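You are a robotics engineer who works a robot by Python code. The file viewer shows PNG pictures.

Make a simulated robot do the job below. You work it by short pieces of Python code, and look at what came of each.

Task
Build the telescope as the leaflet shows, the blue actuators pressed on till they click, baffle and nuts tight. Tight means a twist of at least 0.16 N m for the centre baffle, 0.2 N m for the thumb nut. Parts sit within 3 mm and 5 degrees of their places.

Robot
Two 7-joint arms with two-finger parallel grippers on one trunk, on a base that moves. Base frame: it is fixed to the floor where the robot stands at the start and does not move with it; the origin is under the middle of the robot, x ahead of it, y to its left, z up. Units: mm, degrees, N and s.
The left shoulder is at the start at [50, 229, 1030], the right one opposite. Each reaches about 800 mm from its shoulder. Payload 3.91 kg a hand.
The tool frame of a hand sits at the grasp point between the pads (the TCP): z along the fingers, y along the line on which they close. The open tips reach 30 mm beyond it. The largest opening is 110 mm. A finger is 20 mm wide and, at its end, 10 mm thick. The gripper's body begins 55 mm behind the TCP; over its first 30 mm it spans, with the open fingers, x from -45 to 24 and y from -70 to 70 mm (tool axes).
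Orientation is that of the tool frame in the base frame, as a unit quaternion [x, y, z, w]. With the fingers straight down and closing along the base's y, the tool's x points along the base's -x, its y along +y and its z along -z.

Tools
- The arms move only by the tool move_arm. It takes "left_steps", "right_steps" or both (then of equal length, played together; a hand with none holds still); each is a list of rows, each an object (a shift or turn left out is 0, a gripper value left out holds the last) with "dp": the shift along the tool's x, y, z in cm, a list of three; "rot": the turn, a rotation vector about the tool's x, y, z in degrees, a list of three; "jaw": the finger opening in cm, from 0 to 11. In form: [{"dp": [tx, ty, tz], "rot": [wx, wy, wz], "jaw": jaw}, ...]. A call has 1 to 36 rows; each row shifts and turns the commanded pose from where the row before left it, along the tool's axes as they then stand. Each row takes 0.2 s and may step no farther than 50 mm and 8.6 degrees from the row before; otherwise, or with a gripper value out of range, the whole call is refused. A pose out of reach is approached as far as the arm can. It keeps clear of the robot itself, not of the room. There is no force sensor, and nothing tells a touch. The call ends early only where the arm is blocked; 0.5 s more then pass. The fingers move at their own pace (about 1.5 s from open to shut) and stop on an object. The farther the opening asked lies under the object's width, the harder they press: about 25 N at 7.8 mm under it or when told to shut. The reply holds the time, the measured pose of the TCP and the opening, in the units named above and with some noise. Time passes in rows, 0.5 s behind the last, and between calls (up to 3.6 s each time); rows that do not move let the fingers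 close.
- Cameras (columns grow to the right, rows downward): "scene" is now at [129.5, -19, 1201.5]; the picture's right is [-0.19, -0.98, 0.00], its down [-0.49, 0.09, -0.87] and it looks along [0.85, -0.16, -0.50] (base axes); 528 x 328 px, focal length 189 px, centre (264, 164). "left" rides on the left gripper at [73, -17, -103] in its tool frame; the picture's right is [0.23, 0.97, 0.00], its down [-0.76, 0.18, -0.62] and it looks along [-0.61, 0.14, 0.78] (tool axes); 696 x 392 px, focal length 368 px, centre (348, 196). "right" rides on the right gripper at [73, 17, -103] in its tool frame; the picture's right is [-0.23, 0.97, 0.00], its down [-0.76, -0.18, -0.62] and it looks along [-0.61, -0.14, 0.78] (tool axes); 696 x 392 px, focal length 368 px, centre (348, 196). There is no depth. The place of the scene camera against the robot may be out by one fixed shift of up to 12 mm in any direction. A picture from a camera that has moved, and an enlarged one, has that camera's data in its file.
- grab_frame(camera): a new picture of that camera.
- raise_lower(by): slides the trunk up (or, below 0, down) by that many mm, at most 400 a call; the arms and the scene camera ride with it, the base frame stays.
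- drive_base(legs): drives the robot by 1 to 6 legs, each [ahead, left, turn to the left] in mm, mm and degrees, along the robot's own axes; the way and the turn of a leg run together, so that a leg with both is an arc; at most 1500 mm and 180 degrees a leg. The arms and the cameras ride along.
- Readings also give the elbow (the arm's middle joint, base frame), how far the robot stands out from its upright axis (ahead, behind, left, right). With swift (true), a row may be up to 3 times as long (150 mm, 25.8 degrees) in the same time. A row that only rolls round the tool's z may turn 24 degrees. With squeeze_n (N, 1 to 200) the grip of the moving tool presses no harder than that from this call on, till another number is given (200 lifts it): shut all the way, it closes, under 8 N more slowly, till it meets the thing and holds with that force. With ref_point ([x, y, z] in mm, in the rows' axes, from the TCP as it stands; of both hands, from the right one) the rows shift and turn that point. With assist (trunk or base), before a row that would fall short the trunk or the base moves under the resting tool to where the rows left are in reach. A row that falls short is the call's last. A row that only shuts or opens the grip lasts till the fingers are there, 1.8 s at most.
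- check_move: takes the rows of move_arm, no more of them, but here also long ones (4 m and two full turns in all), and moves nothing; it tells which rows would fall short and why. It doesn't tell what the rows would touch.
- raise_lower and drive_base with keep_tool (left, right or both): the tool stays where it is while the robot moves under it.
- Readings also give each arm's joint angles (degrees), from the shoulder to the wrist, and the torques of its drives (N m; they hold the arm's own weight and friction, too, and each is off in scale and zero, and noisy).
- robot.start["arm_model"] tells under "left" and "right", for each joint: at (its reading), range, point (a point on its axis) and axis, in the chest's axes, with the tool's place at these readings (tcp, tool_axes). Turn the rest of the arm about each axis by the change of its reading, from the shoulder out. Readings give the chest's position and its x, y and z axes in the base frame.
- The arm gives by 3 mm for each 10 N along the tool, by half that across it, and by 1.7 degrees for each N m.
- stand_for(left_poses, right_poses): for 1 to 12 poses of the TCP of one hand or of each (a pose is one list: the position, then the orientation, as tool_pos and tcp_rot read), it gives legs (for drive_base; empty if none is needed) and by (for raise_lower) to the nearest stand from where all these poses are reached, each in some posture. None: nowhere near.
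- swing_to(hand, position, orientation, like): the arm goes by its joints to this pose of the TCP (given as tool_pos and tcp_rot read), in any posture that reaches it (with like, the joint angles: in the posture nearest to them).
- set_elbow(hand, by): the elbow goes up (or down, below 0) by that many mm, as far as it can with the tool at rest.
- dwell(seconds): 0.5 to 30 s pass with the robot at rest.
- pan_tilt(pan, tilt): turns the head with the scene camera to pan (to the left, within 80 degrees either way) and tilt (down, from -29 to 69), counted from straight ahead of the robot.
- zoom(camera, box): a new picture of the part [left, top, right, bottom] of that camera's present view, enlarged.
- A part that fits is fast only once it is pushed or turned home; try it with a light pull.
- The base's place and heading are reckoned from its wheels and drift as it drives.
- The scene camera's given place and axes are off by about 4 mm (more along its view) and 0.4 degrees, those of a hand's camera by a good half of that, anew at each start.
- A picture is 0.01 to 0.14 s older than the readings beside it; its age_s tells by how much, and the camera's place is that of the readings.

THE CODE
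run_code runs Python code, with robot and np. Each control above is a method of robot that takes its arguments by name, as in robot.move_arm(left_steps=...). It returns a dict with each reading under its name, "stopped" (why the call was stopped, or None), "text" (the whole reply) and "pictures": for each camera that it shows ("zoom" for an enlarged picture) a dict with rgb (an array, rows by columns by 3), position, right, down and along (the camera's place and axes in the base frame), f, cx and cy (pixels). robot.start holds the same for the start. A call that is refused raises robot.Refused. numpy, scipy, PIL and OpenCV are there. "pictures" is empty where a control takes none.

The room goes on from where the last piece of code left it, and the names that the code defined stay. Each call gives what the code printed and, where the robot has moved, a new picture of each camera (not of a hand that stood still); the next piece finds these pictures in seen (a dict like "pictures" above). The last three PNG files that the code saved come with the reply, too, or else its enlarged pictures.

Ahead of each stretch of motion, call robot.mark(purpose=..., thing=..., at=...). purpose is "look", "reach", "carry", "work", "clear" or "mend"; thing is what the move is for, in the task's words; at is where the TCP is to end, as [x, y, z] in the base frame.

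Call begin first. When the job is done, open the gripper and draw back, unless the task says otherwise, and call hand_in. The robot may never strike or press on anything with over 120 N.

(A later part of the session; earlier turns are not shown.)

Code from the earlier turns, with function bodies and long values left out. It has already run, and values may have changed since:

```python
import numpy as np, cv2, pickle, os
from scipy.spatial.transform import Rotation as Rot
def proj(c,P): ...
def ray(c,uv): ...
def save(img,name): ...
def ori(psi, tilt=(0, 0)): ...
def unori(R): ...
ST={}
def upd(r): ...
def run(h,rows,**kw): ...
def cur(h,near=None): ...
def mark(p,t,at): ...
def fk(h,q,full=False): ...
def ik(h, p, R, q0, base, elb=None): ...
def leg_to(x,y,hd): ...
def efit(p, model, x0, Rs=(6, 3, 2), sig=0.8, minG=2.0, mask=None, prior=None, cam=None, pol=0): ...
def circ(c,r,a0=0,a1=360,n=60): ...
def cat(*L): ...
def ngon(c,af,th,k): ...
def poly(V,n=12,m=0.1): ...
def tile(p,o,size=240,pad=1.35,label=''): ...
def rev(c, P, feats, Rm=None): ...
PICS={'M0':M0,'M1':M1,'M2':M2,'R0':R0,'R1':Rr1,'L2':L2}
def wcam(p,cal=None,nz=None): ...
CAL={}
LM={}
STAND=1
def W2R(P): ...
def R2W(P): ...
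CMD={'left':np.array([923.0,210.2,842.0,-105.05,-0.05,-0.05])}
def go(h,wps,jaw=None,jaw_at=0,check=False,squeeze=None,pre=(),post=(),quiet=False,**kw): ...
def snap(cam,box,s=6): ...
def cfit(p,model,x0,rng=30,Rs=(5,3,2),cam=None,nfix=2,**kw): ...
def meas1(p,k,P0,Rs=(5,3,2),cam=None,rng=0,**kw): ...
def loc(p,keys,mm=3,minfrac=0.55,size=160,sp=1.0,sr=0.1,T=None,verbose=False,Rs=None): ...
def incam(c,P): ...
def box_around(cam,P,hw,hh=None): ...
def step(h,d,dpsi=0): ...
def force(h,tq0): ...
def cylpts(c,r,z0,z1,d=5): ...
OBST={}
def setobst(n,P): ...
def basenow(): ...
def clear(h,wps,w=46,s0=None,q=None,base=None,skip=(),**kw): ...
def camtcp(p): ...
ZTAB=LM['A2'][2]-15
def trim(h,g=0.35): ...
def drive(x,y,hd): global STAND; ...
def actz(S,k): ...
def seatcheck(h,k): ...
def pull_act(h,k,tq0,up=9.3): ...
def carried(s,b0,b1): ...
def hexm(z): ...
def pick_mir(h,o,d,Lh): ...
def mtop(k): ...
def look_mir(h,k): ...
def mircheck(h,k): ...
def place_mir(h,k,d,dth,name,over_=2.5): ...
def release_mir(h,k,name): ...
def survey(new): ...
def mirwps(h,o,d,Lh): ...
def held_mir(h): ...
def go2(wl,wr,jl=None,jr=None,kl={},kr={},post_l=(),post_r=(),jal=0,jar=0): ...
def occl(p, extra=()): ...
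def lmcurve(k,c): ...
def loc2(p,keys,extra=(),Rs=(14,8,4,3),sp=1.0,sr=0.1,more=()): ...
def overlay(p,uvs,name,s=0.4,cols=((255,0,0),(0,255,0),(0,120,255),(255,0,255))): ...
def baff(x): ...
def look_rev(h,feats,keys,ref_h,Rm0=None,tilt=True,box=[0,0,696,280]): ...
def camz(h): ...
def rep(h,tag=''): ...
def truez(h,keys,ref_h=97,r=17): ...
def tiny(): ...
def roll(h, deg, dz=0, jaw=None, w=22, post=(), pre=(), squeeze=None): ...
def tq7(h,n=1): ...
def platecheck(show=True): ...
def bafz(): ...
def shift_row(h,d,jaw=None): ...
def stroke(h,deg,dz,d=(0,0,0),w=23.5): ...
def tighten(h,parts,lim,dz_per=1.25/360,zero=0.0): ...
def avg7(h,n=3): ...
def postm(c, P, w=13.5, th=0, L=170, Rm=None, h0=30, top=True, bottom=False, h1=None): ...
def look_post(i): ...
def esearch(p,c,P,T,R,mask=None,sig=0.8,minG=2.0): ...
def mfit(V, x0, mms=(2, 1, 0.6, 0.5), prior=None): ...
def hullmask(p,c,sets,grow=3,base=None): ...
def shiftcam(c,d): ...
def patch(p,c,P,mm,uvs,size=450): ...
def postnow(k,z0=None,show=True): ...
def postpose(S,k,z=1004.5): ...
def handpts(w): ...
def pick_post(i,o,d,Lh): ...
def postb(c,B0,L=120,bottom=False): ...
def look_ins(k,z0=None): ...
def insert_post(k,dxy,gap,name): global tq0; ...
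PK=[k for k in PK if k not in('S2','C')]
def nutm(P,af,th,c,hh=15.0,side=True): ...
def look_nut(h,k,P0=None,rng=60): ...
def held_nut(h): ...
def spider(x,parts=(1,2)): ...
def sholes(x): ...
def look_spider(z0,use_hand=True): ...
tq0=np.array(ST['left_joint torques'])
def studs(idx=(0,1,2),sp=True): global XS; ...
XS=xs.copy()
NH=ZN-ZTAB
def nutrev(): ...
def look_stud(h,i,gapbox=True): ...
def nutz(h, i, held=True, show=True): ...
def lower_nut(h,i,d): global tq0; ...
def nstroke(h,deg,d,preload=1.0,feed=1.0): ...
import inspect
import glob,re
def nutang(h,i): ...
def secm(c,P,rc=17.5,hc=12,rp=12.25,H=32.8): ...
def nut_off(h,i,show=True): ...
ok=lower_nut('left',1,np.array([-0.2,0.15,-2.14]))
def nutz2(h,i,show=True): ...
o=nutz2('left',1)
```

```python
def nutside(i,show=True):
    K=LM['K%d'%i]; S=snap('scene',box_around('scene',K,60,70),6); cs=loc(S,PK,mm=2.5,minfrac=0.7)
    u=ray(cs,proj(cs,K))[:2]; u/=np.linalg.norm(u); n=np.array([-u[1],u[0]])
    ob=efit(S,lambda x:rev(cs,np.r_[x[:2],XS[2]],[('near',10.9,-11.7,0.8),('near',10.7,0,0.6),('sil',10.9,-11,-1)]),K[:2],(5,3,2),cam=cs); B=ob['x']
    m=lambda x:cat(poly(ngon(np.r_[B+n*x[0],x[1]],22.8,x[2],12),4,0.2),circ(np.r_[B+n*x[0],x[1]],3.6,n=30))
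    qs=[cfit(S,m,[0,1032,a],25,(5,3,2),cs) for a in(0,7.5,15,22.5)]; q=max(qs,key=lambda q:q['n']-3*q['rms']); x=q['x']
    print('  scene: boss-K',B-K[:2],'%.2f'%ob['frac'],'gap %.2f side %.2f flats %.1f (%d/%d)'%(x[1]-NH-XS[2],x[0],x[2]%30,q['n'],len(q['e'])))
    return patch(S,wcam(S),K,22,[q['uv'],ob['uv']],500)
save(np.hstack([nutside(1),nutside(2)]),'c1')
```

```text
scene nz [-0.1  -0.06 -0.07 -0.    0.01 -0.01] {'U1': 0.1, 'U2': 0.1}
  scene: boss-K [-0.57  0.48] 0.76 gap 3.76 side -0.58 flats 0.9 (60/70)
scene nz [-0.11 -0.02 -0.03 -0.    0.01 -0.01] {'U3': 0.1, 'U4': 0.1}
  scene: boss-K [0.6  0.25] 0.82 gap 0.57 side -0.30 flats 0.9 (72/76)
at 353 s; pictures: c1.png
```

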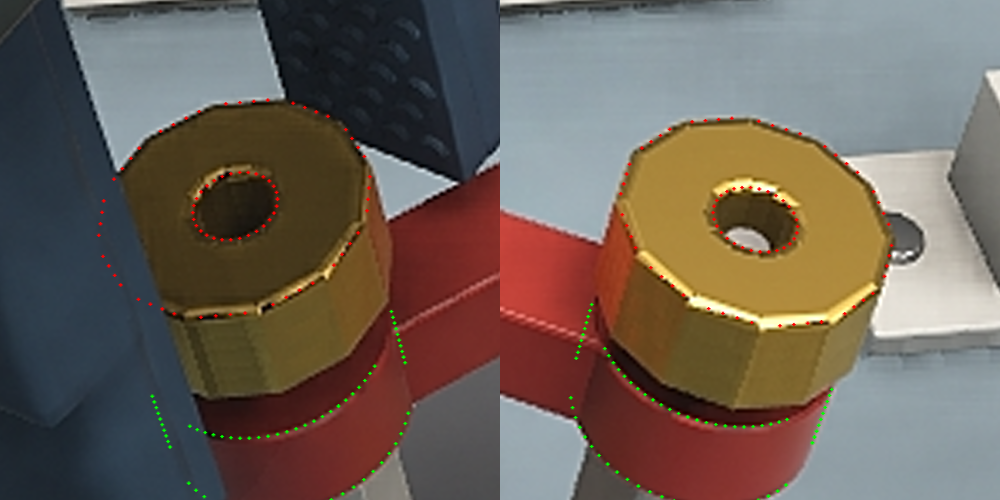

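```python
for n_ in range(3):
    roll('left',330,1.2,w=23.8,pre=[{'jaw':0}]); t=ST['left_joint torques'][6]; print(t,ST['left_joint angles'][6],ST['left_grip_width'],ST['stopped'],force('left',tq0), cur('left',CMD['left'][3])-CMD['left'])
    if ST['stopped'] or abs(t+0.08)>0.15 or ST['left_grip_width']>22.85: print('halt'); break
    roll('left',-330,-0.5,w=23.8,pre=[{'jaw':3.5}]); a=nutside(1)
o=nutz2('left',1,show=False); save(a,'c1')
```

```text
-0.1 -166.1 22.4 None [-1.6   0.34 -0.21] [-0.64  0.05 -0.24  0.16 -0.18 -0.13]
scene nz [-0.12  0.06 -0.01  0.    0.01 -0.02] {'U0': 0.3, 'U1': 0.2, 'U2': 0.1}
  scene: boss-K [-0.56  0.21] 0.63 gap 3.29 side -0.53 flats 2.2 (52/66)
-0.09 -166.5 22.3 None [ 0.83  0.23 -3.87] [-1.14  0.35  0.46 -0.   -0.26 -0.21]
scene nz [-0.2  -0.02 -0.07 -0.    0.01 -0.01] {'U0': 0.1, 'U1': 0.0, 'U2': 0.1}
  scene: boss-K [-0.6   0.37] 0.71 gap 2.69 side 0.20 flats 0.9 (52/65)
-0.11 -166.3 22.5 None [-0.36  0.24 -3.72] [ 0.26  0.05 -1.24  0.16  0.14  0.04]
scene nz [-0.07 -0.1  -0.07 -0.01  0.01 -0.01] {'U1': 0.1, 'U2': 0.1}
  scene: boss-K [-0.58  0.25] 0.69 gap 1.27 side 0.32 flats 3.3 (54/65)
left loc2 [ 0.06 -1.16  0.58 -0.06 -0.01 -0.05] n 96 of 193 rms 0.54
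  boss-K [-1.82 -0.34] 0.65 gap 0.60 side -0.00 flats 0.9 (43/62) nut-tcp [0.48 0.07] tips 3.0
at 377 s; pictures: scene, left, c1.png
```

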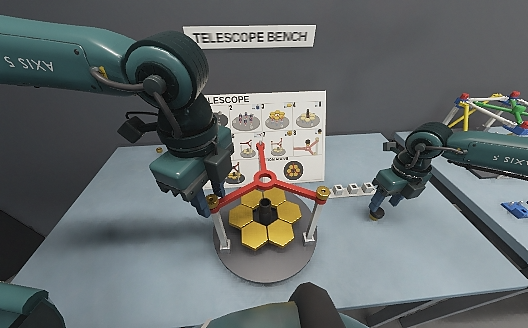

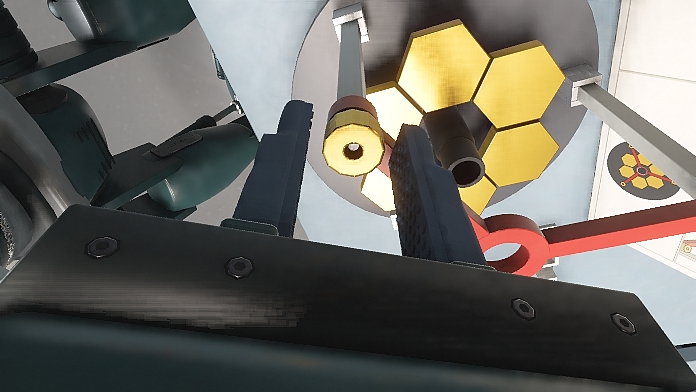

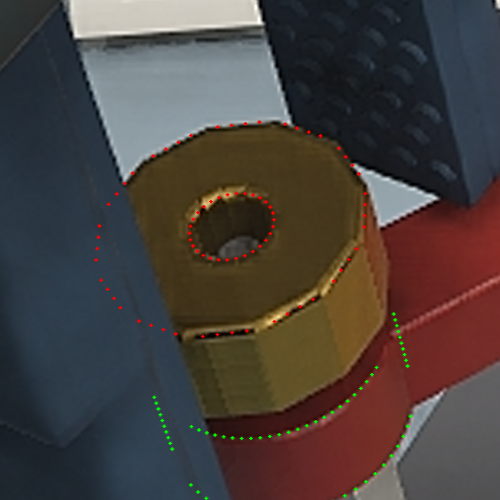

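```python
h='left'
roll(h,190,0.4,w=23.8,pre=[shift_row(h,np.array([0,0,0.9])),{'jaw':0}]); print(ST['left_joint torques'][6],ST['left_joint angles'][6],ST['left_grip_width'],ST['stopped'],force('left',tq0), cur('left',CMD['left'][3])-CMD['left'],'psi',CMD[h][3])
a=nutang('left',1); b=nutside(1); save(np.hstack([cv2.resize(a,(500,500)),b]),'c1')
```

```text
-0.2 -29.0 23.1 None [-0.23 -3.14 -2.  ] [ 1.36  0.85 -1.64  0.11 -0.18 -0.17] psi -129.02615196976404
  nut lag 13.4 [np.float64(-3.3), np.float64(7.7), np.float64(13.4), np.float64(20.5), np.float64(-6.0)] abs 3.8 44 57
scene nz [-0.1  -0.02 -0.09 -0.    0.01 -0.01] {'U1': 0.1, 'U2': 0.1}
  scene: boss-K [-0.33  0.08] 0.71 gap 1.33 side -0.49 flats 6.9 (50/63)
at 380 s; pictures: scene, left, c1.png
```

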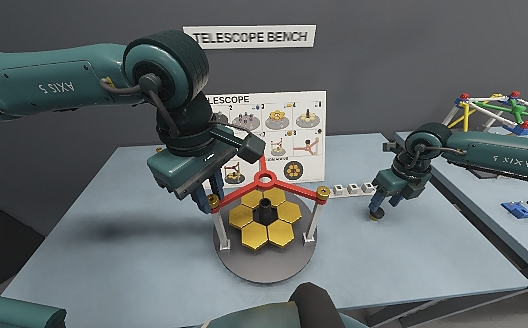

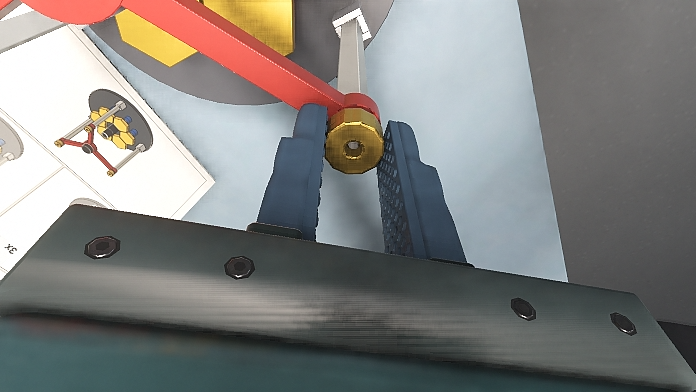

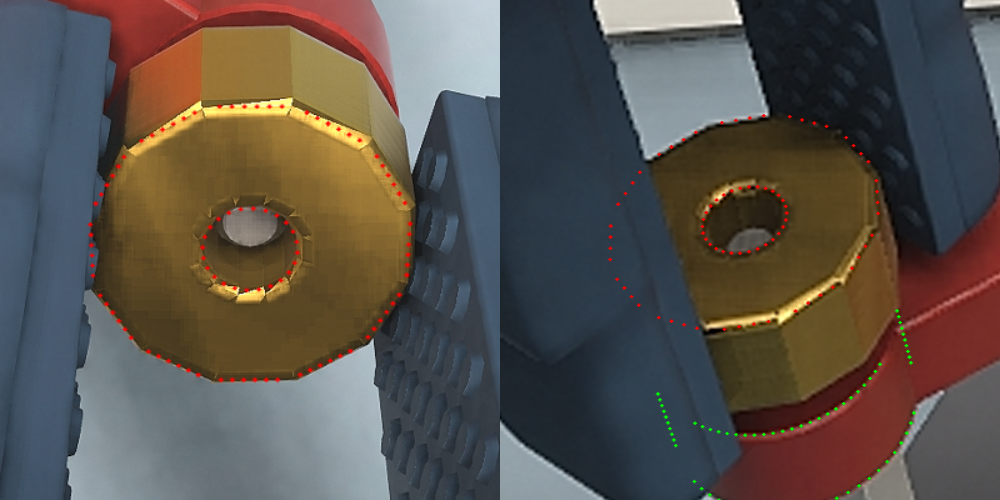

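```python
rows=[{'rot':[0,0,x]} for x in (13,23.8,23.8,23.8)]
run(h,rows); CMD[h][3]-=84.4
print(ST[h+'_joint torques'][6], ST[h+'_joint angles'][6], (cur(h,CMD[h][3])-CMD[h]),ST[h+'_grip_width'])
a=nutang(h,1); print(avg7(h,2)); b=nutside(1); save(np.hstack([cv2.resize(a,(500,500)),b]),'c1')
```

```text
-0.27 -111.6 [-0.14  0.05 -1.44  0.43 -0.17  0.32] 22.8
  nut lag 13.7 [np.float64(4.1), np.float64(7.5), np.float64(13.7), np.float64(16.7), np.float64(21.0)] abs 10.1 44 55
(np.float64(-0.27), [-0.27, -0.27])
scene nz [-0.14 -0.07 -0.08 -0.    0.01 -0.01] {'U1': 0.1, 'U2': 0.1}
  scene: boss-K [-0.68  0.21] 0.60 gap 0.98 side -0.07 flats 3.5 (31/42)
at 382 s; pictures: scene, left, c1.png
```

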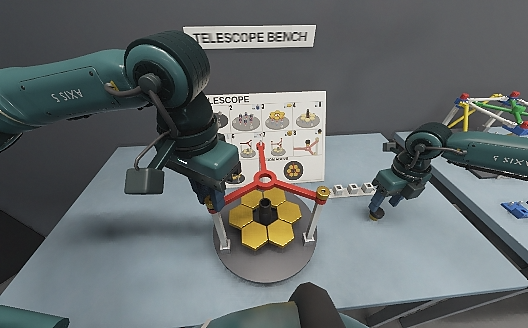

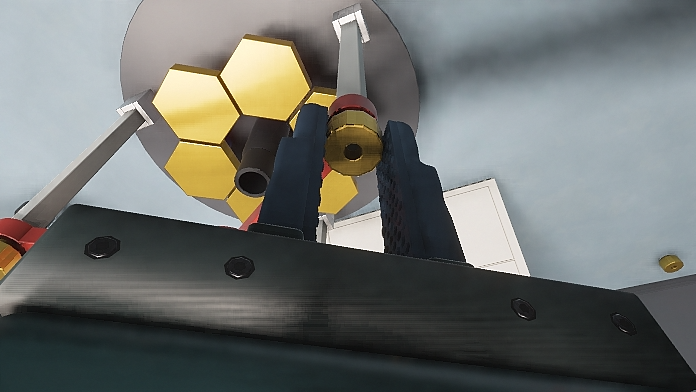

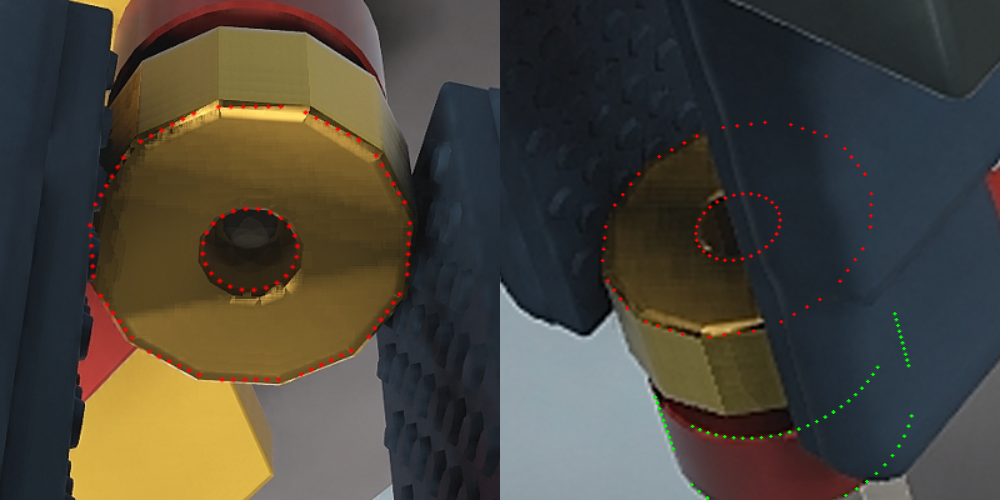

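```python
Lh=snap('right',[280,30,420,170],6); c=Lh['wc']=wcam(Lh); P,R=camtcp(Lh); print(P,unori(R))
S=snap('scene',[200,170,400,280],5); cs=loc(S,PK,mm=2.5,minfrac=0.7)
def secm(c,P,rc=17.5,hc=12,rp=12.25,H=32.8,plug=True):
    f=[('full',rc,0),('near',rc,-hc,0.8)]+([('near',rp,-H,0.6)] if plug else [])
    return rev(c,P,f)
for H in (33,34,35,36,37):
    o=cfit(Lh,lambda x:secm(c,(x[0],x[1],ZTAB+H),x[2],x[3],12.25,H),[767.2,-444.3,17.5,14],40,(9,5,3),c); print(H,o['x'],'%.2f %.2f'%(o['frac'],o['rms']))
    if H==35: o35=o
save(patch(Lh,c,np.r_[o['x'][:2],825],35,[o35['uv']],600),'c1')
Ls=snap('scene',[270,110,335,175],6); save(cv2.resize(Ls['rgb'],None,fx=1.5,fy=1.5,interpolation=cv2.INTER_CUBIC),'c2')
Sn=snap('scene',box_around('scene',LM['N3'],50,50),6); save(patch(Sn,wcam(Sn),LM['N3'],60,[proj(wcam(Sn),circ(LM['N3'],11.6,n=24)[0])],400),'c3'); print(LM['N3'])
```

```text
[ 765.64 -445.17  886.34] (np.float64(9.574647568649716), array([0.12, 0.3 ]))
scene nz [-0.22 -0.07 -0.01 -0.01  0.    0.  ] {'U1': 0.2, 'U2': 0.2, 'U3': 0.1, 'U4': 0.1, 'U5': 0.4}
33 [ 768.07 -444.2    17.74   11.98] 0.72 0.80
34 [ 768.57 -444.22   17.63   11.87] 0.78 0.90
35 [ 769.06 -444.25   17.51   11.78] 0.78 0.91
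36 [ 769.62 -444.25   17.43   11.41] 0.69 0.87
37 [ 770.01 -444.31   17.29   11.65] 0.78 0.88
[1151.87  285.06  814.6 ]
at 382 s; pictures: c1.png, c2.png, c3.png
```

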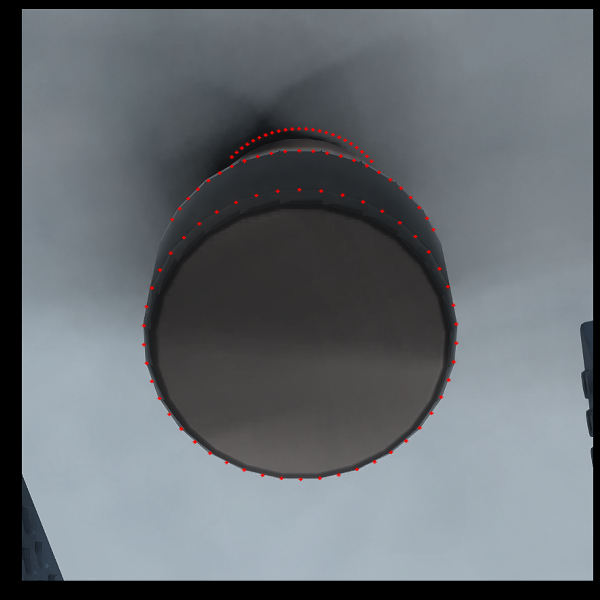

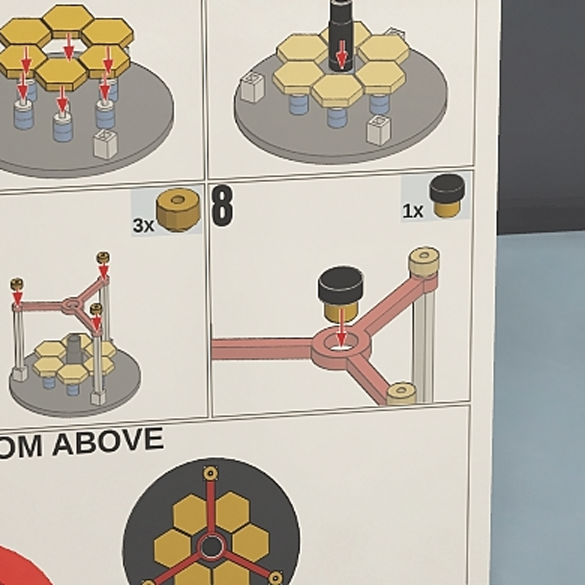

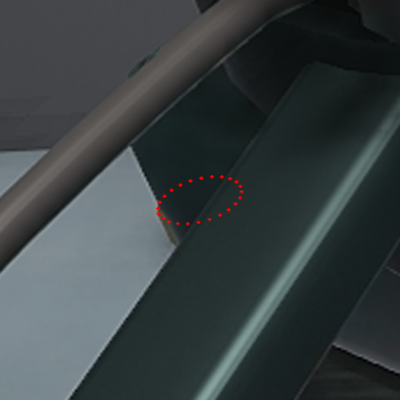

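```python
print(basenow(),ST['stands out'],ST['trunk travel left (down, up)'])
ql=np.array(ST['left_joint angles']); qr=np.array(ST['right_joint angles']); print(ql,qr,CMD)
def ikpath(h,pts,q,base):
    out=[]
    for a,b in zip(pts[:-1],pts[1:]):
        em=0
        for t in np.linspace(0,1,14):
            s=np.array(a)*(1-t)+np.array(b)*t; q,e,el=ik(h,s[:3],ori(s[3]),q,base); em=max(em,e)
        out.append((round(em,1),np.round(q).astype(int).tolist(),np.round(el).astype(int).tolist()))
    return out
for bx,by,hd,dz in [(380,60,-45,0),(380,60,-45,-40),(380,100,-50,0),(378,125,-52,0),(380,100,-58,0)]:
    base=(bx,by,hd,basenow()[3]+dz); print(base)
    q0=ql.copy(); q0[6]=0
    for o_ in ikpath('left',[(697,-50,1110,-130),(950,270,1050,-130),(1152,291,860,-150),(1152,291,833,-150),(950,230,1110,-60),(870,-112,1110,20),(870,-112,1050,20)],q0,base): print('   L',o_)
    for o_ in ikpath('right',[(531,-462,1120,-22),(754,-112,1120,0),(754,-112,1048,0)],qr,base): print('   R',o_)
```

```text
(363.9, -76.4, -12.9, 1144.6) [573.0, 295.0, 496.0, 526.0] [-363.0, 140.0]
[  96.9   44.3  -76.1  130.7  -73.7  100.6 -111.8] [  96.7   50.2 -111.3   97.5  -87.5   73.6   23. ] {'left': array([ 696.64,  -11.65, 1049.94, -213.43,    0.02,   -0.03]), 'right': array([ 768.43, -438.54,  885.75,   10.03,    0.07,    0.13])}
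(380, 60, -45, 1144.6)
   L (np.float64(0.0), [94, 108, -75, 107, -86, 108, -85], [734, 455, 1143])
   L (np.float64(0.0), [76, 72, -94, 37, -79, 77, -142], [860, 313, 1116])
   L (np.float64(0.0), [72, 70, -94, 33, -76, 73, -144], [863, 303, 1103])
   L (np.float64(0.0), [74, 101, -47, 104, -80, 115, -8], [768, 431, 1170])
   L (np.float64(0.0), [-36, 147, 40, 94, -47, 78, 101], [809, 178, 1351])
   L (np.float64(0.0), [-41, 146, 37, 98, -51, 69, 104], [822, 169, 1335])
   R (np.float64(0.0), [118, -11, -92, 68, -62, 93, 35], [499, -268, 1283])
   R (np.float64(0.0), [112, -11, -97, 74, -67, 86, 38], [506, -281, 1253])
(380, 60, -45, 1104.6)
   L (np.float64(84.2), [169, 90, -147, 89, -88, 115, -85], [810, 392, 1114])
   L (np.float64(84.2), [83, 75, -94, 40, -83, 82, -140], [856, 323, 1091])
   L (np.float64(0.0), [79, 73, -95, 38, -80, 78, -141], [858, 317, 1082])
   L (np.float64(0.0), [45, 104, -18, 100, -74, 115, -9], [764, 426, 1168])
   L (np.float64(0.0), [-35, 147, 44, 89, -46, 84, 100], [805, 181, 1316])
   L (np.float64(0.0), [-39, 146, 41, 96, -50, 76, 103], [818, 178, 1300])
   R (np.float64(0.0), [122, -13, -90, 63, -59, 97, 32], [494, -255, 1261])
   R (np.float64(0.0), [116, -11, -95, 71, -63, 89, 36], [501, -274, 1234])
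(380, 100, -50, 1144.6)
   L (np.float64(0.0), [96, 112, -76, 111, -85, 109, -80], [752, 472, 1139])
   L (np.float64(0.0), [79, 79, -100, 45, -77, 74, -135], [866, 345, 1127])
   L (np.float64(0.0), [75, 77, -101, 42, -73, 71, -137], [870, 335, 1118])
   L (np.float64(0.0), [77, 104, -51, 107, -78, 115, -3], [787, 446, 1170])
   L (np.float64(0.0), [-36, 147, 38, 91, -47, 78, 103], [819, 180, 1350])
   L (np.float64(0.0), [-41, 146, 36, 96, -51, 69, 105], [831, 171, 1334])
   R (np.float64(0.0), [116, -14, -92, 62, -64, 95, 27], [479, -229, 1275])
   R (np.float64(0.0), [110, -13, -97, 69, -68, 87, 30], [484, -244, 1245])
(378, 125, -52, 1144.6)
   L (np.float64(0.0), [96, 111, -76, 112, -85, 109, -77], [764, 483, 1139])
   L (np.float64(0.0), [80, 81, -100, 48, -77, 74, -133], [870, 359, 1129])
   L (np.float64(0.0), [75, 78, -102, 45, -73, 70, -134], [874, 349, 1120])
   L (np.float64(0.0), [77, 103, -50, 108, -78, 115, 0], [799, 455, 1169])
   L (np.float64(0.0), [-39, 147, 40, 88, -48, 79, 104], [824, 182, 1343])
   L (np.float64(0.0), [-43, 146, 38, 93, -52, 71, 106], [836, 174, 1326])
   R (np.float64(0.0), [115, -15, -92, 58, -65, 96, 21], [471, -204, 1270])
   R (np.float64(0.0), [109, -13, -97, 65, -69, 88, 25], [474, -221, 1240])
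(380, 100, -58, 1144.6)
   L (np.float64(0.0), [101, 124, -76, 112, -87, 113, -84], [744, 453, 1120])
   L (np.float64(0.0), [95, 92, -118, 50, -75, 72, -137], [868, 338, 1136])
   L (np.float64(0.0), [90, 89, -123, 47, -66, 67, -139], [875, 325, 1134])
   L (np.float64(0.0), [84, 117, -57, 109, -77, 115, -6], [774, 436, 1169])
   L (np.float64(0.0), [126, 57, -109, 99, -70, 99, 118], [894, 183, 1247])
   L (np.float64(0.0), [121, 60, -112, 104, -74, 92, 119], [900, 187, 1226])
   R (np.float64(4.8), [117, -23, -90, 54, -64, 95, 20], [462, -200, 1270])
   R (np.float64(4.8), [106, -23, -90, 59, -74, 92, 24], [472, -216, 1221])
at 382 s; pictures: none, as the robot has not moved
```

```python
print(OBST['wall'].data.min(0),OBST['wall'].data.max(0))
S=snap('scene',[0,0,528,328],3); cs=wcam(S); SW4=S
base=basenow(); Rb=Rot.from_euler('z',base[2],degrees=True); cc=np.array([base[0],base[1],base[3]])
uv=[]
for h_ in('left','right'):
    pts=Rb.apply(fk(h_,np.array(ST[h_+'_joint angles']),True)[2])+cc; print(h_,np.round(pts).tolist())
    W=R2W(pts[5]); v=W-cs['position']; v/=np.linalg.norm(v); e1=np.cross(v,[0,0,1]); e1/=np.linalg.norm(e1); e2=np.cross(v,e1)
    t=np.linspace(0,6.28,60)[:,None]
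    uv.append(proj(cs,np.vstack([W+r*(np.cos(t)*e1+np.sin(t)*e2) for r in(1,40,60)])))
uv.append(proj(cs,np.array([[1220,y,ZTAB] for y in np.arange(-500,500,15)])))
save(overlay(S,uv,None,1),'c1')
print(list(PICS), [ (k,PICS[k]['stand']) for k in PICS if PICS[k]['cam']=='scene'])
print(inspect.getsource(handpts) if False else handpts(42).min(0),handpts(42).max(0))
```

```text
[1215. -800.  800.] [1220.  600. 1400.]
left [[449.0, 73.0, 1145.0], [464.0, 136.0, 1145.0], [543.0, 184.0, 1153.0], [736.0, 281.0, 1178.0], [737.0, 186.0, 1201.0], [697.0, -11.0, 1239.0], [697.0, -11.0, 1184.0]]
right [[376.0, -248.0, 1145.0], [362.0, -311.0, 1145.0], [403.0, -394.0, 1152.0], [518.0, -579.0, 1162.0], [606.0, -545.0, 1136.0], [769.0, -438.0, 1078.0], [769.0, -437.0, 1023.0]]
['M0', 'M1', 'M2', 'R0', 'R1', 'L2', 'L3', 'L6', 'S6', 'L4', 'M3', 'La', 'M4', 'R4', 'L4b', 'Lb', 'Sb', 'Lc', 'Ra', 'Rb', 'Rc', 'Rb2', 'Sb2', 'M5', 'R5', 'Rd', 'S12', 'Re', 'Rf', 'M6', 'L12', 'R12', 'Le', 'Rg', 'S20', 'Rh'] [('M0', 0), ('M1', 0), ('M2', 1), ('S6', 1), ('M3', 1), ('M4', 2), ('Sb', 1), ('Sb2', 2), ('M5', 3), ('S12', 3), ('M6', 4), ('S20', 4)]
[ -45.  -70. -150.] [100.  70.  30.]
at 382 s; pictures: c1.png
```

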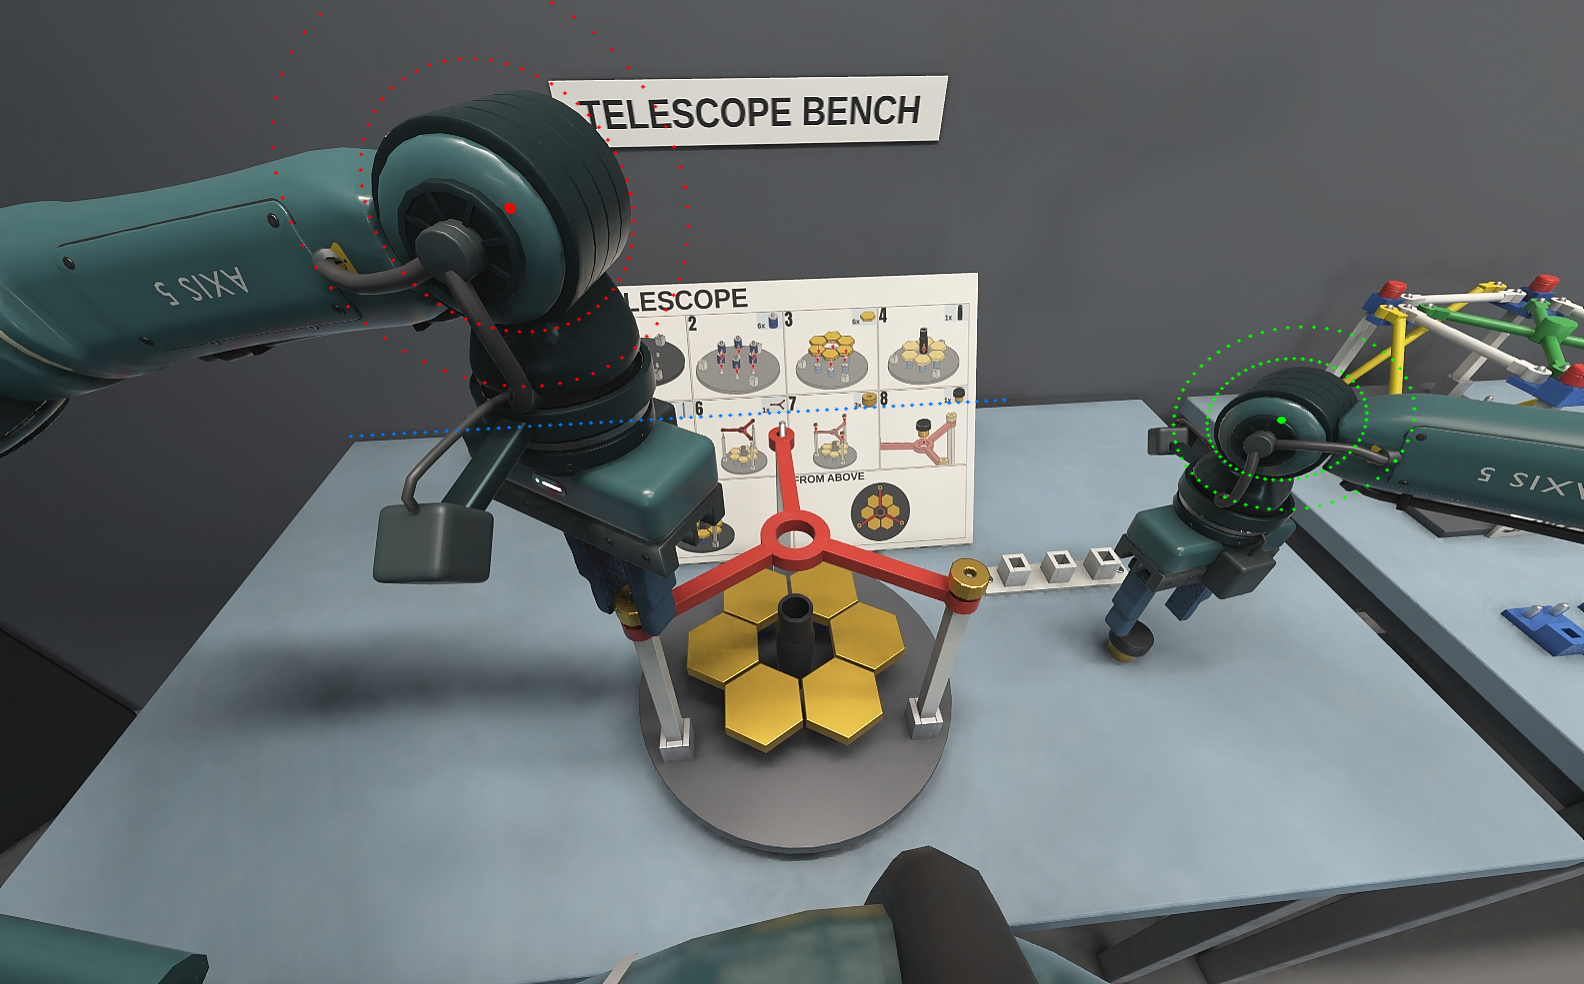

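```python
for k in ('M0','M1','M2','M3','M4','M5','M6'):
    p=PICS[k]; c=wcam(p); uv=proj(c,np.array([1250,-220,1200.])); print(k,p['rgb'].shape,np.round(uv),np.round(c['position']))
u=ray(cs,np.array([948.,76.])); 
for X in (1220,1260,1300,1340): print(X,cs['position']+u*(X-cs['position'][0])/u[0])
r0=robot.start['pictures']['scene']; print(r0['rgb'].shape)
p0=dict(PICS['M0']); 
im=cv2.resize(r0['rgb'],None,fx=3,fy=3,interpolation=cv2.INTER_CUBIC)
save(im[:500,400:1200],'c1')
```

```text
M0 (960, 2400, 3) [1332. -147.] [ 130.  -15. 1203.]
M1 (1020, 2028, 3) [1310. -157.] [ 121.   41. 1261.]
M2 (1020, 1920, 3) [ 810. -435.] [ 474.   55. 1261.]
M3 (1020, 1920, 3) [ 810. -436.] [ 474.   55. 1261.]
M4 (1140, 2160, 3) [ 718. -368.] [ 484. -208. 1260.]
M5 (978, 1680, 3) [1038. -638.] [ 479. -269. 1311.]
M6 (1200, 2520, 3) [1323. -385.] [ 488.  -90. 1307.]
1220 [1220.   -328.94 1219.11]
1260 [1260.   -342.03 1214.96]
1300 [1300.   -355.12 1210.81]
1340 [1340.   -368.21 1206.66]
(328, 528, 3)
at 382 s; pictures: c1.png
```

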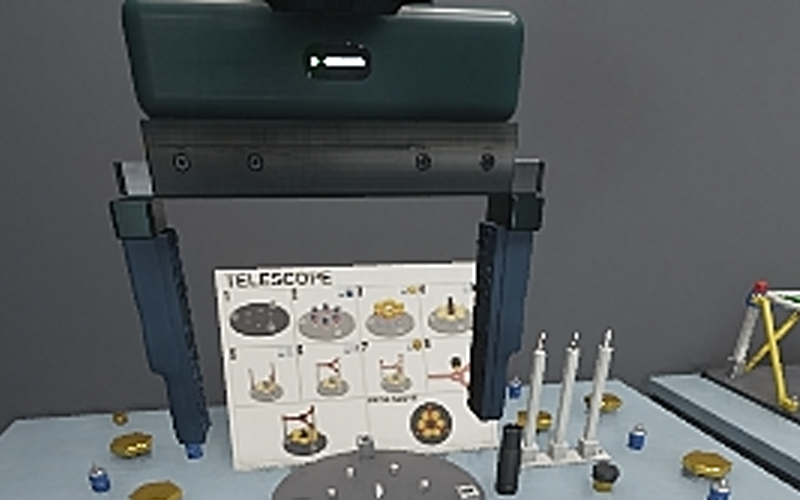

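```python
mark('clear','thumb nut',np.r_[CMD['left'][:2],1120])
run('left',[{'jaw':4.2}])
setobst('nutK1',cylpts(LM['K1'],12,1015,1031))
L0=CMD['left'].copy()
wl=[np.r_[L0[:2],1085,L0[3]],np.r_[L0[0]+15,L0[1]+45,1125,L0[3]+35]]
tr=step('right',[1.9,1.0,-33.6]); wr=[step('right',[1.9,1.0,-12]),tr]
mark('reach','secondary mirror',tr[:3])
go2(wl,wr,kl=dict(blend=25,v=25,acc=10),kr=dict(v=12,acc=6,blend=8),post_r=[{'jaw':0}]+[{'dp':[0,0,0]}]*3)
print(ST['right_grip_width'])
Lh=snap('right',[270,50,430,230],6); c=Lh['wc']=wcam(Lh); P,R=camtcp(Lh); print(P,unori(R))
o=cfit(Lh,lambda x:rev(c,(x[0],x[1],ZTAB+32),[('full',x[2],0),('near',x[2],-12,0.7)]),[P[0],P[1],17.7],40,(9,5,3),c,mask=occl(Lh)); print(o['x'],o['frac'])
Pc=np.r_[o['x'][:2],ZTAB+32]; HD=incam(c,Pc); print('ring in tool',R.inv().apply(Pc-P))
save(patch(Lh,c,Pc-[0,0,5],32,[o['uv']],600),'c1')
```

```text
hands apart 322
left q [110.2, 53.0, -77.3, 126.2, -62.4, 104.7, -87.2] read-cmd [ 0.96  0.55 -1.6   0.03 -0.34 -0.  ] None
right q [91.7, 48.5, -112.3, 94.9, -90.5, 69.0, 23.1] read-cmd [-0.33  0.34  1.15  0.06 -0.07 -0.13] None
34.3
[ 767.01 -445.62  853.83] (np.float64(9.64742009543933), array([0.09, 0.14]))
[ 765.26 -445.49   18.16] 0.5833333333333334
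ring in tool [-1.66 -0.38 22.34]
at 384 s; pictures: scene, right, left, c1.png
```

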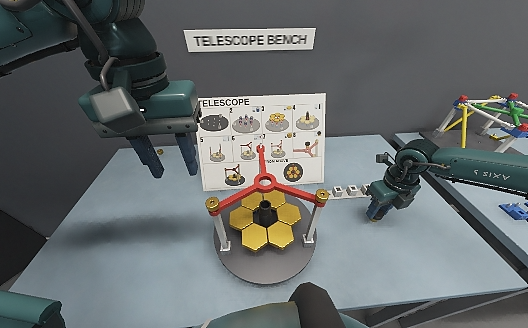

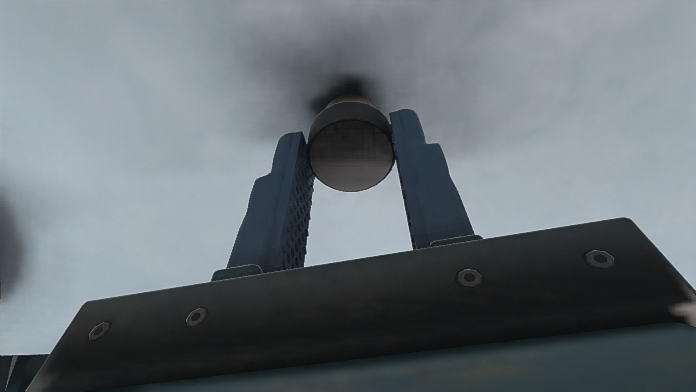

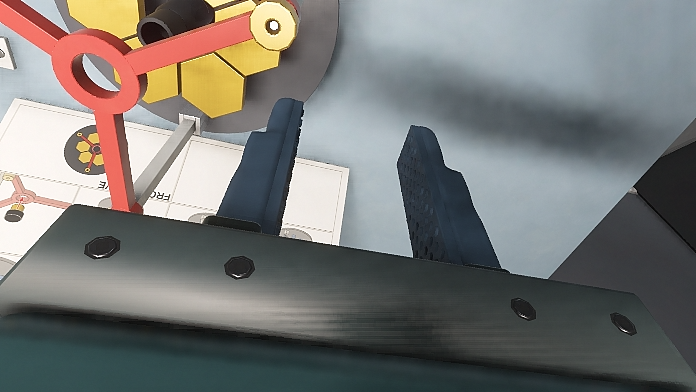

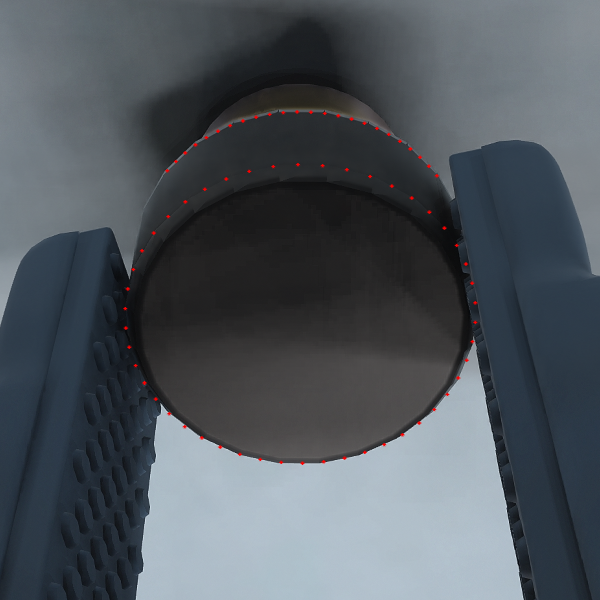

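```python
LD=Lh; mk=occl(Lh)
for H in (32,33,34,35,36):
    m=lambda x:rev(c,(x[0],x[1],ZTAB+H),[('far',x[2],-0.5,0.9),('near',x[3],0,0.85),('near',17.45,-x[4],0.8),('sil',17.45,-5,-12)])
    o=efit(Lh,m,[766+0.55*(H-32),-445.4,17.5,17.0,14.5],(9,5,3),cam=c,mask=mk); print(H,o['x'],'%.2f %.2f'%(o['frac'],o['rms']))
    if H==34: o34=o
S=snap('scene',box_around('scene',LM['D'],45,45),6); cs=wcam(S)
g=patch(Lh,c,Pc-[0,0,5],32,[o34['uv']],600); g=np.clip((g/255.)**0.6*255,0,255).astype(np.uint8)
x=o34['x']; uv=proj(cs,secm(cs,(x[0],x[1],ZTAB+34),17.45,x[4],12.25,34)[0])
save(np.hstack([g,patch(S,cs,LM['D']-[0,0,10],40,[uv],600)]),'c1')
```

```text
32 [ 765.48 -445.5    18.07   17.98   13.83] 0.39 0.98
33 [ 766.13 -445.51   17.96   17.82   13.36] 0.40 0.94
34 [ 767.1  -445.51   18.17   17.42   12.16] 0.42 1.06
35 [ 766.75 -445.59   17.69   18.05   16.22] 0.29 0.84
36 [ 767.46 -445.58   17.61   17.83   17.3 ] 0.33 0.90
at 384 s; pictures: c1.png
```

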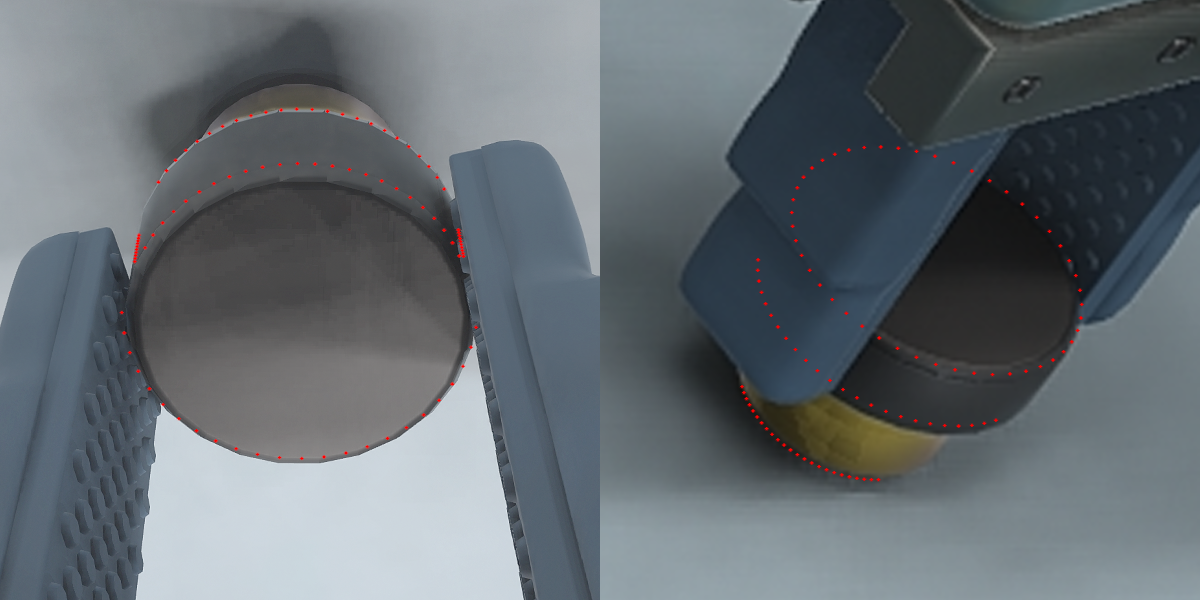

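```python
HD=incam(c,np.array([766.8,-445.5,ZTAB+34])); del OBST['D']
R0=CMD['right'].copy()
wr=[np.r_[R0[:2],940,R0[3]],np.r_[800,-335,1125,25]]
clear('right',wr,w=35,blend=60)
mark('carry','secondary mirror',wr[-1][:3])
go('right',wr,blend=60,quiet=True); trim('right'); print(ST['right_grip_width'])
print(leg_to(378,105,-50))
mark('reach','thumb nut',[1152,291,833])
drive(378,105,-50); print(CMD, ST['head pan, tilt'])
```

```text
clear(hand,arm): {} ikerr 0.0 j7 16..23 elbz 1156 q [116.  34. -97.  88. -69.  98.  16.] rows 10
  rows 10 read-cmd [-0.3   1.   -0.8   0.18 -0.16  0.2 ]
34.3
[-83.08499187845894, 165.10596657433547, -37.1]
[372.   85.2 -47.4] stopped in leg 1: the robot was blocked (the scanner: something stands in the base's way); the commanded pose is now the measured one [576.0, 295.0, 528.0, 449.0] [373.7, 88.0, 1152.4]
{'left': array([ 723.4 ,  -16.  , 1123.1 , -212.99,   -0.33,    0.1 ]), 'right': array([ 585.7 , -370.9 , 1124.2 ,   -9.29,    0.  ,    0.  ])} [8.1, 41.9]
at 393 s; pictures: scene, right, left
```

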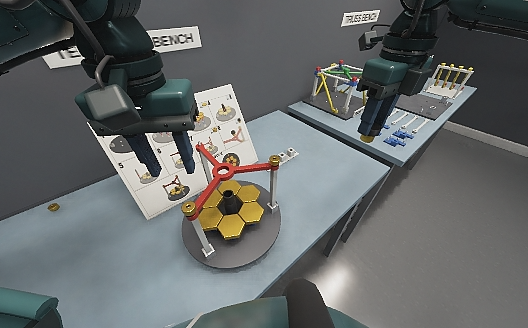

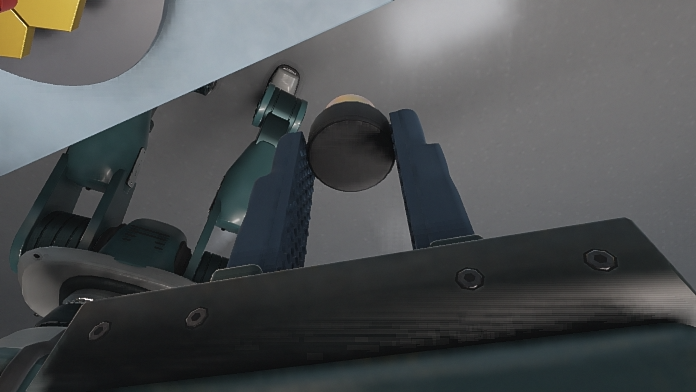

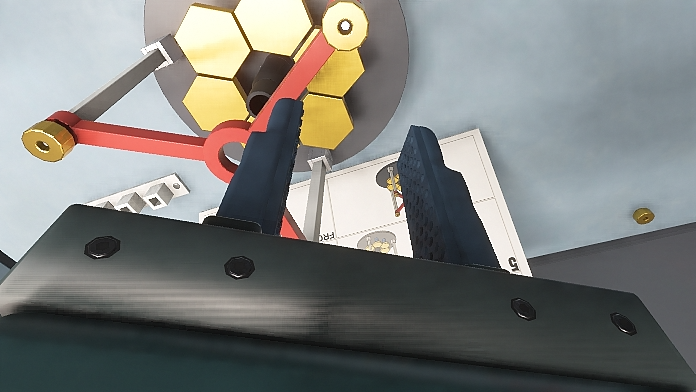

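```python
mark('look','thumb nut',CMD['left'][:3])
upd(robot.pan_tilt(pan=40,tilt=38))
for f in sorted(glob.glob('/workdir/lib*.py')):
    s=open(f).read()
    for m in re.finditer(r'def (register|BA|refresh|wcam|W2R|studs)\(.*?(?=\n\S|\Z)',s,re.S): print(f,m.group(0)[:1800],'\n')
S=snap('scene',[0,0,528,328],3); cs=wcam(S); SW5=S
save(overlay(S,[proj(cs,np.array([LM[k] for k in PK+['K0','N3','S0','S1','S2']]))],None,1),'c1')
```

```text
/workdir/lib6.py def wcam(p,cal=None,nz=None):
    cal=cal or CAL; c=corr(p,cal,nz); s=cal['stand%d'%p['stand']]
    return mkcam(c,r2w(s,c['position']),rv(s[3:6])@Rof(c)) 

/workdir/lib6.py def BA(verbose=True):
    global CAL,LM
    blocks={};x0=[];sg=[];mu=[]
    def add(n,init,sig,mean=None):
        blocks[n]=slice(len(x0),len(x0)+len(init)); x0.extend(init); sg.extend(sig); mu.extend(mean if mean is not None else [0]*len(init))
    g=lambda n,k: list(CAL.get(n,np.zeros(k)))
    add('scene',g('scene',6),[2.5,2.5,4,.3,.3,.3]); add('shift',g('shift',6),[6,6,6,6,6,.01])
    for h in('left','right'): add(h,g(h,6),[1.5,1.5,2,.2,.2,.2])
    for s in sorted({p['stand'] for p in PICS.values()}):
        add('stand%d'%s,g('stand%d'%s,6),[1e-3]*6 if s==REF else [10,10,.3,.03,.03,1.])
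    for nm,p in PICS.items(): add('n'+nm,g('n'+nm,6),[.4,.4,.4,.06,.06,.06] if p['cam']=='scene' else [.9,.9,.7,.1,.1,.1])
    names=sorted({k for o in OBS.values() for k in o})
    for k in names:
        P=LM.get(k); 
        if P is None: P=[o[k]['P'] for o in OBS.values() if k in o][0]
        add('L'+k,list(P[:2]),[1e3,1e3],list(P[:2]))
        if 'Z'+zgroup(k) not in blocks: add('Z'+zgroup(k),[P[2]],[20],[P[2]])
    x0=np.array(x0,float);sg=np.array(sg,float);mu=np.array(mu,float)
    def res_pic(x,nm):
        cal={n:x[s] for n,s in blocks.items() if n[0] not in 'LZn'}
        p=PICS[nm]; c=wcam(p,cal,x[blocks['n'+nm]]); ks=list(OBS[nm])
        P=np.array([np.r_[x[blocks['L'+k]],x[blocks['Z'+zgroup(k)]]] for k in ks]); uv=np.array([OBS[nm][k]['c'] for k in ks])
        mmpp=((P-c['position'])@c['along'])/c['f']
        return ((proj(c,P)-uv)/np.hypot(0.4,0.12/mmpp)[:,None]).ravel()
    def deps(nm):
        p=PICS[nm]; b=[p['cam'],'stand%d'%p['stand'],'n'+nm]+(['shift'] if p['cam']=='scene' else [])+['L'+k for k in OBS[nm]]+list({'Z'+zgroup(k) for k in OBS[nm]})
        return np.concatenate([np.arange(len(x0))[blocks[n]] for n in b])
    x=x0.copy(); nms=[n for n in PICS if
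at 395 s; pictures: scene, c1.png
```

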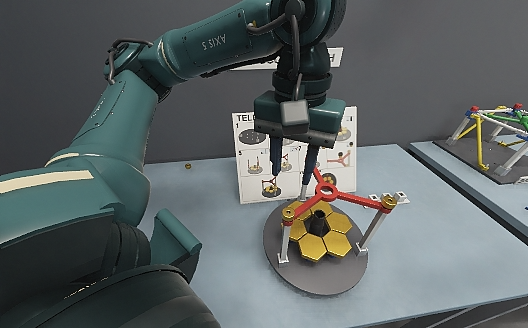

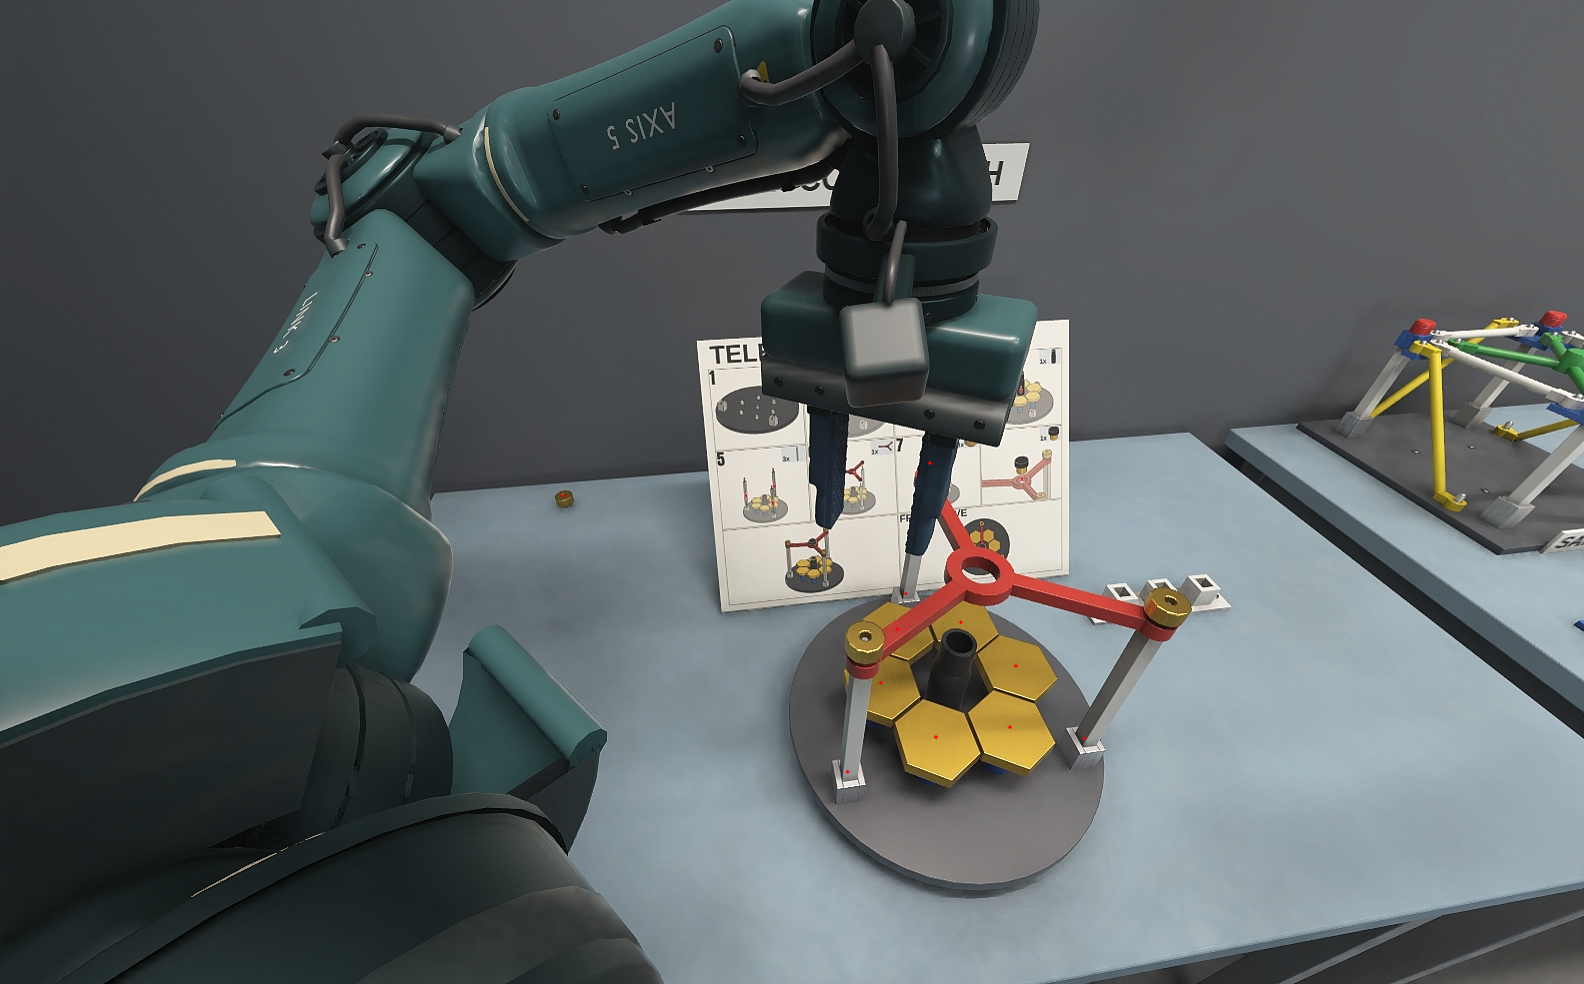

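```python
from scipy.optimize import least_squares
S=snap('scene',[170,140,420,290],5); cs=wcam(S); ob=[];T=[]
for k in PK+['N3']:
    pp=cs['f']/((LM[k]-cs['position'])@cs['along'])
    o=meas1(S,k,LM[k],Rs=(3,2),cam=cs,rng=int(7*pp)); print(k,(o['P']-LM[k])[:2],o['x'][2:],'%.2f'%o['frac']); T.append(tile(S,o,180,label=k))
    if o['frac']>0.6: ob.append((k,o,pp))
key='stand%d'%STAND; s0=CAL[key].copy()
def res(x):
    cal=dict(CAL); s=s0.copy(); s[[0,1,5]]+=x; cal[key]=s; c=wcam(S,cal)
    return np.concatenate([(proj(c,LM[k])-o['c'])/pp for k,o,pp in ob])
r=least_squares(res,[0,0,0]); print(s0,r.x,np.round(r.fun,2))
CAL[key][[0,1,5]]+=r.x; yaw=-CAL[key][5]; print('yaw',yaw, W2R(LM['N3']),W2R(LM['K0']))
save(np.hstack(T),'c1')
c4=wcam(SW4); c5=wcam(SW5)
def tri(ca,ua,cb,ub):
    a=ray(ca,np.array(ua,float));b=ray(cb,np.array(ub,float)); t=np.linalg.lstsq(np.c_[a,-b],cb['position']-ca['position'],rcond=None)[0]
    return ca['position']+a*t[0],cb['position']+b*t[1]
def corner(p,uv):
    g=cv2.cvtColor(p['rgb'],cv2.COLOR_RGB2GRAY).astype(np.float32); return cv2.cornerSubPix(g,np.array([[uv]],np.float32),(6,6),(-1,-1),(3,40,0.01))[0,0]
for a,b in [((948,76),(1029,143)),((939,139),(1019,199)),((978,273),(1069,320)),((1142,400),(1189,432))]:
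    a=corner(SW4,a);b=corner(SW5,b); print(a,b,tri(c4,a,c5,b))
```

```text
U0 [-0.47 -0.45] [57.91 29.85] 0.68
U1 [-0.5  -0.45] [57.62 29.58] 0.72
U2 [-0.5  -0.55] [57.35 29.9 ] 1.00
U3 [-0.52 -0.44] [57.34 29.61] 1.00
U4 [-0.5  -0.51] [57.48 30.13] 1.00
U5 [-3.03 -0.51] [57.58 29.99] 0.54
N3 [-10.02  -5.6 ] [1.49] 0.87
[ 0.87 -6.03  0.14 -0.    0.01 -0.51] [0.99 0.95 0.02] [ 0.64  0.34  0.61  0.34  0.52  0.4   0.68  0.39  0.64  0.38 -3.1  -5.33]
yaw 0.4892043843533978 [1146.49  293.55  814.52] [ 867.96 -112.44 1027.08]
[947.85  75.33] [1029.35  142.65] (array([1224.25, -330.06, 1219.26]), array([1224.28, -330.08, 1219.56]))
[938.08 139.91] [1016.6   199.49] (array([1224.35, -329.86, 1159.05]), array([1224.35, -329.86, 1159.02]))
[977.45 272.45] [1068.47  319.22] (array([1072.78, -345.09, 1063.71]), array([1072.8 , -345.1 , 1063.77]))
[1140.72  399.14] [1188.55  431.78] (array([1204.64, -720.07,  796.97]), array([1204.88, -720.12,  797.38]))
at 395 s; pictures: c1.png
```

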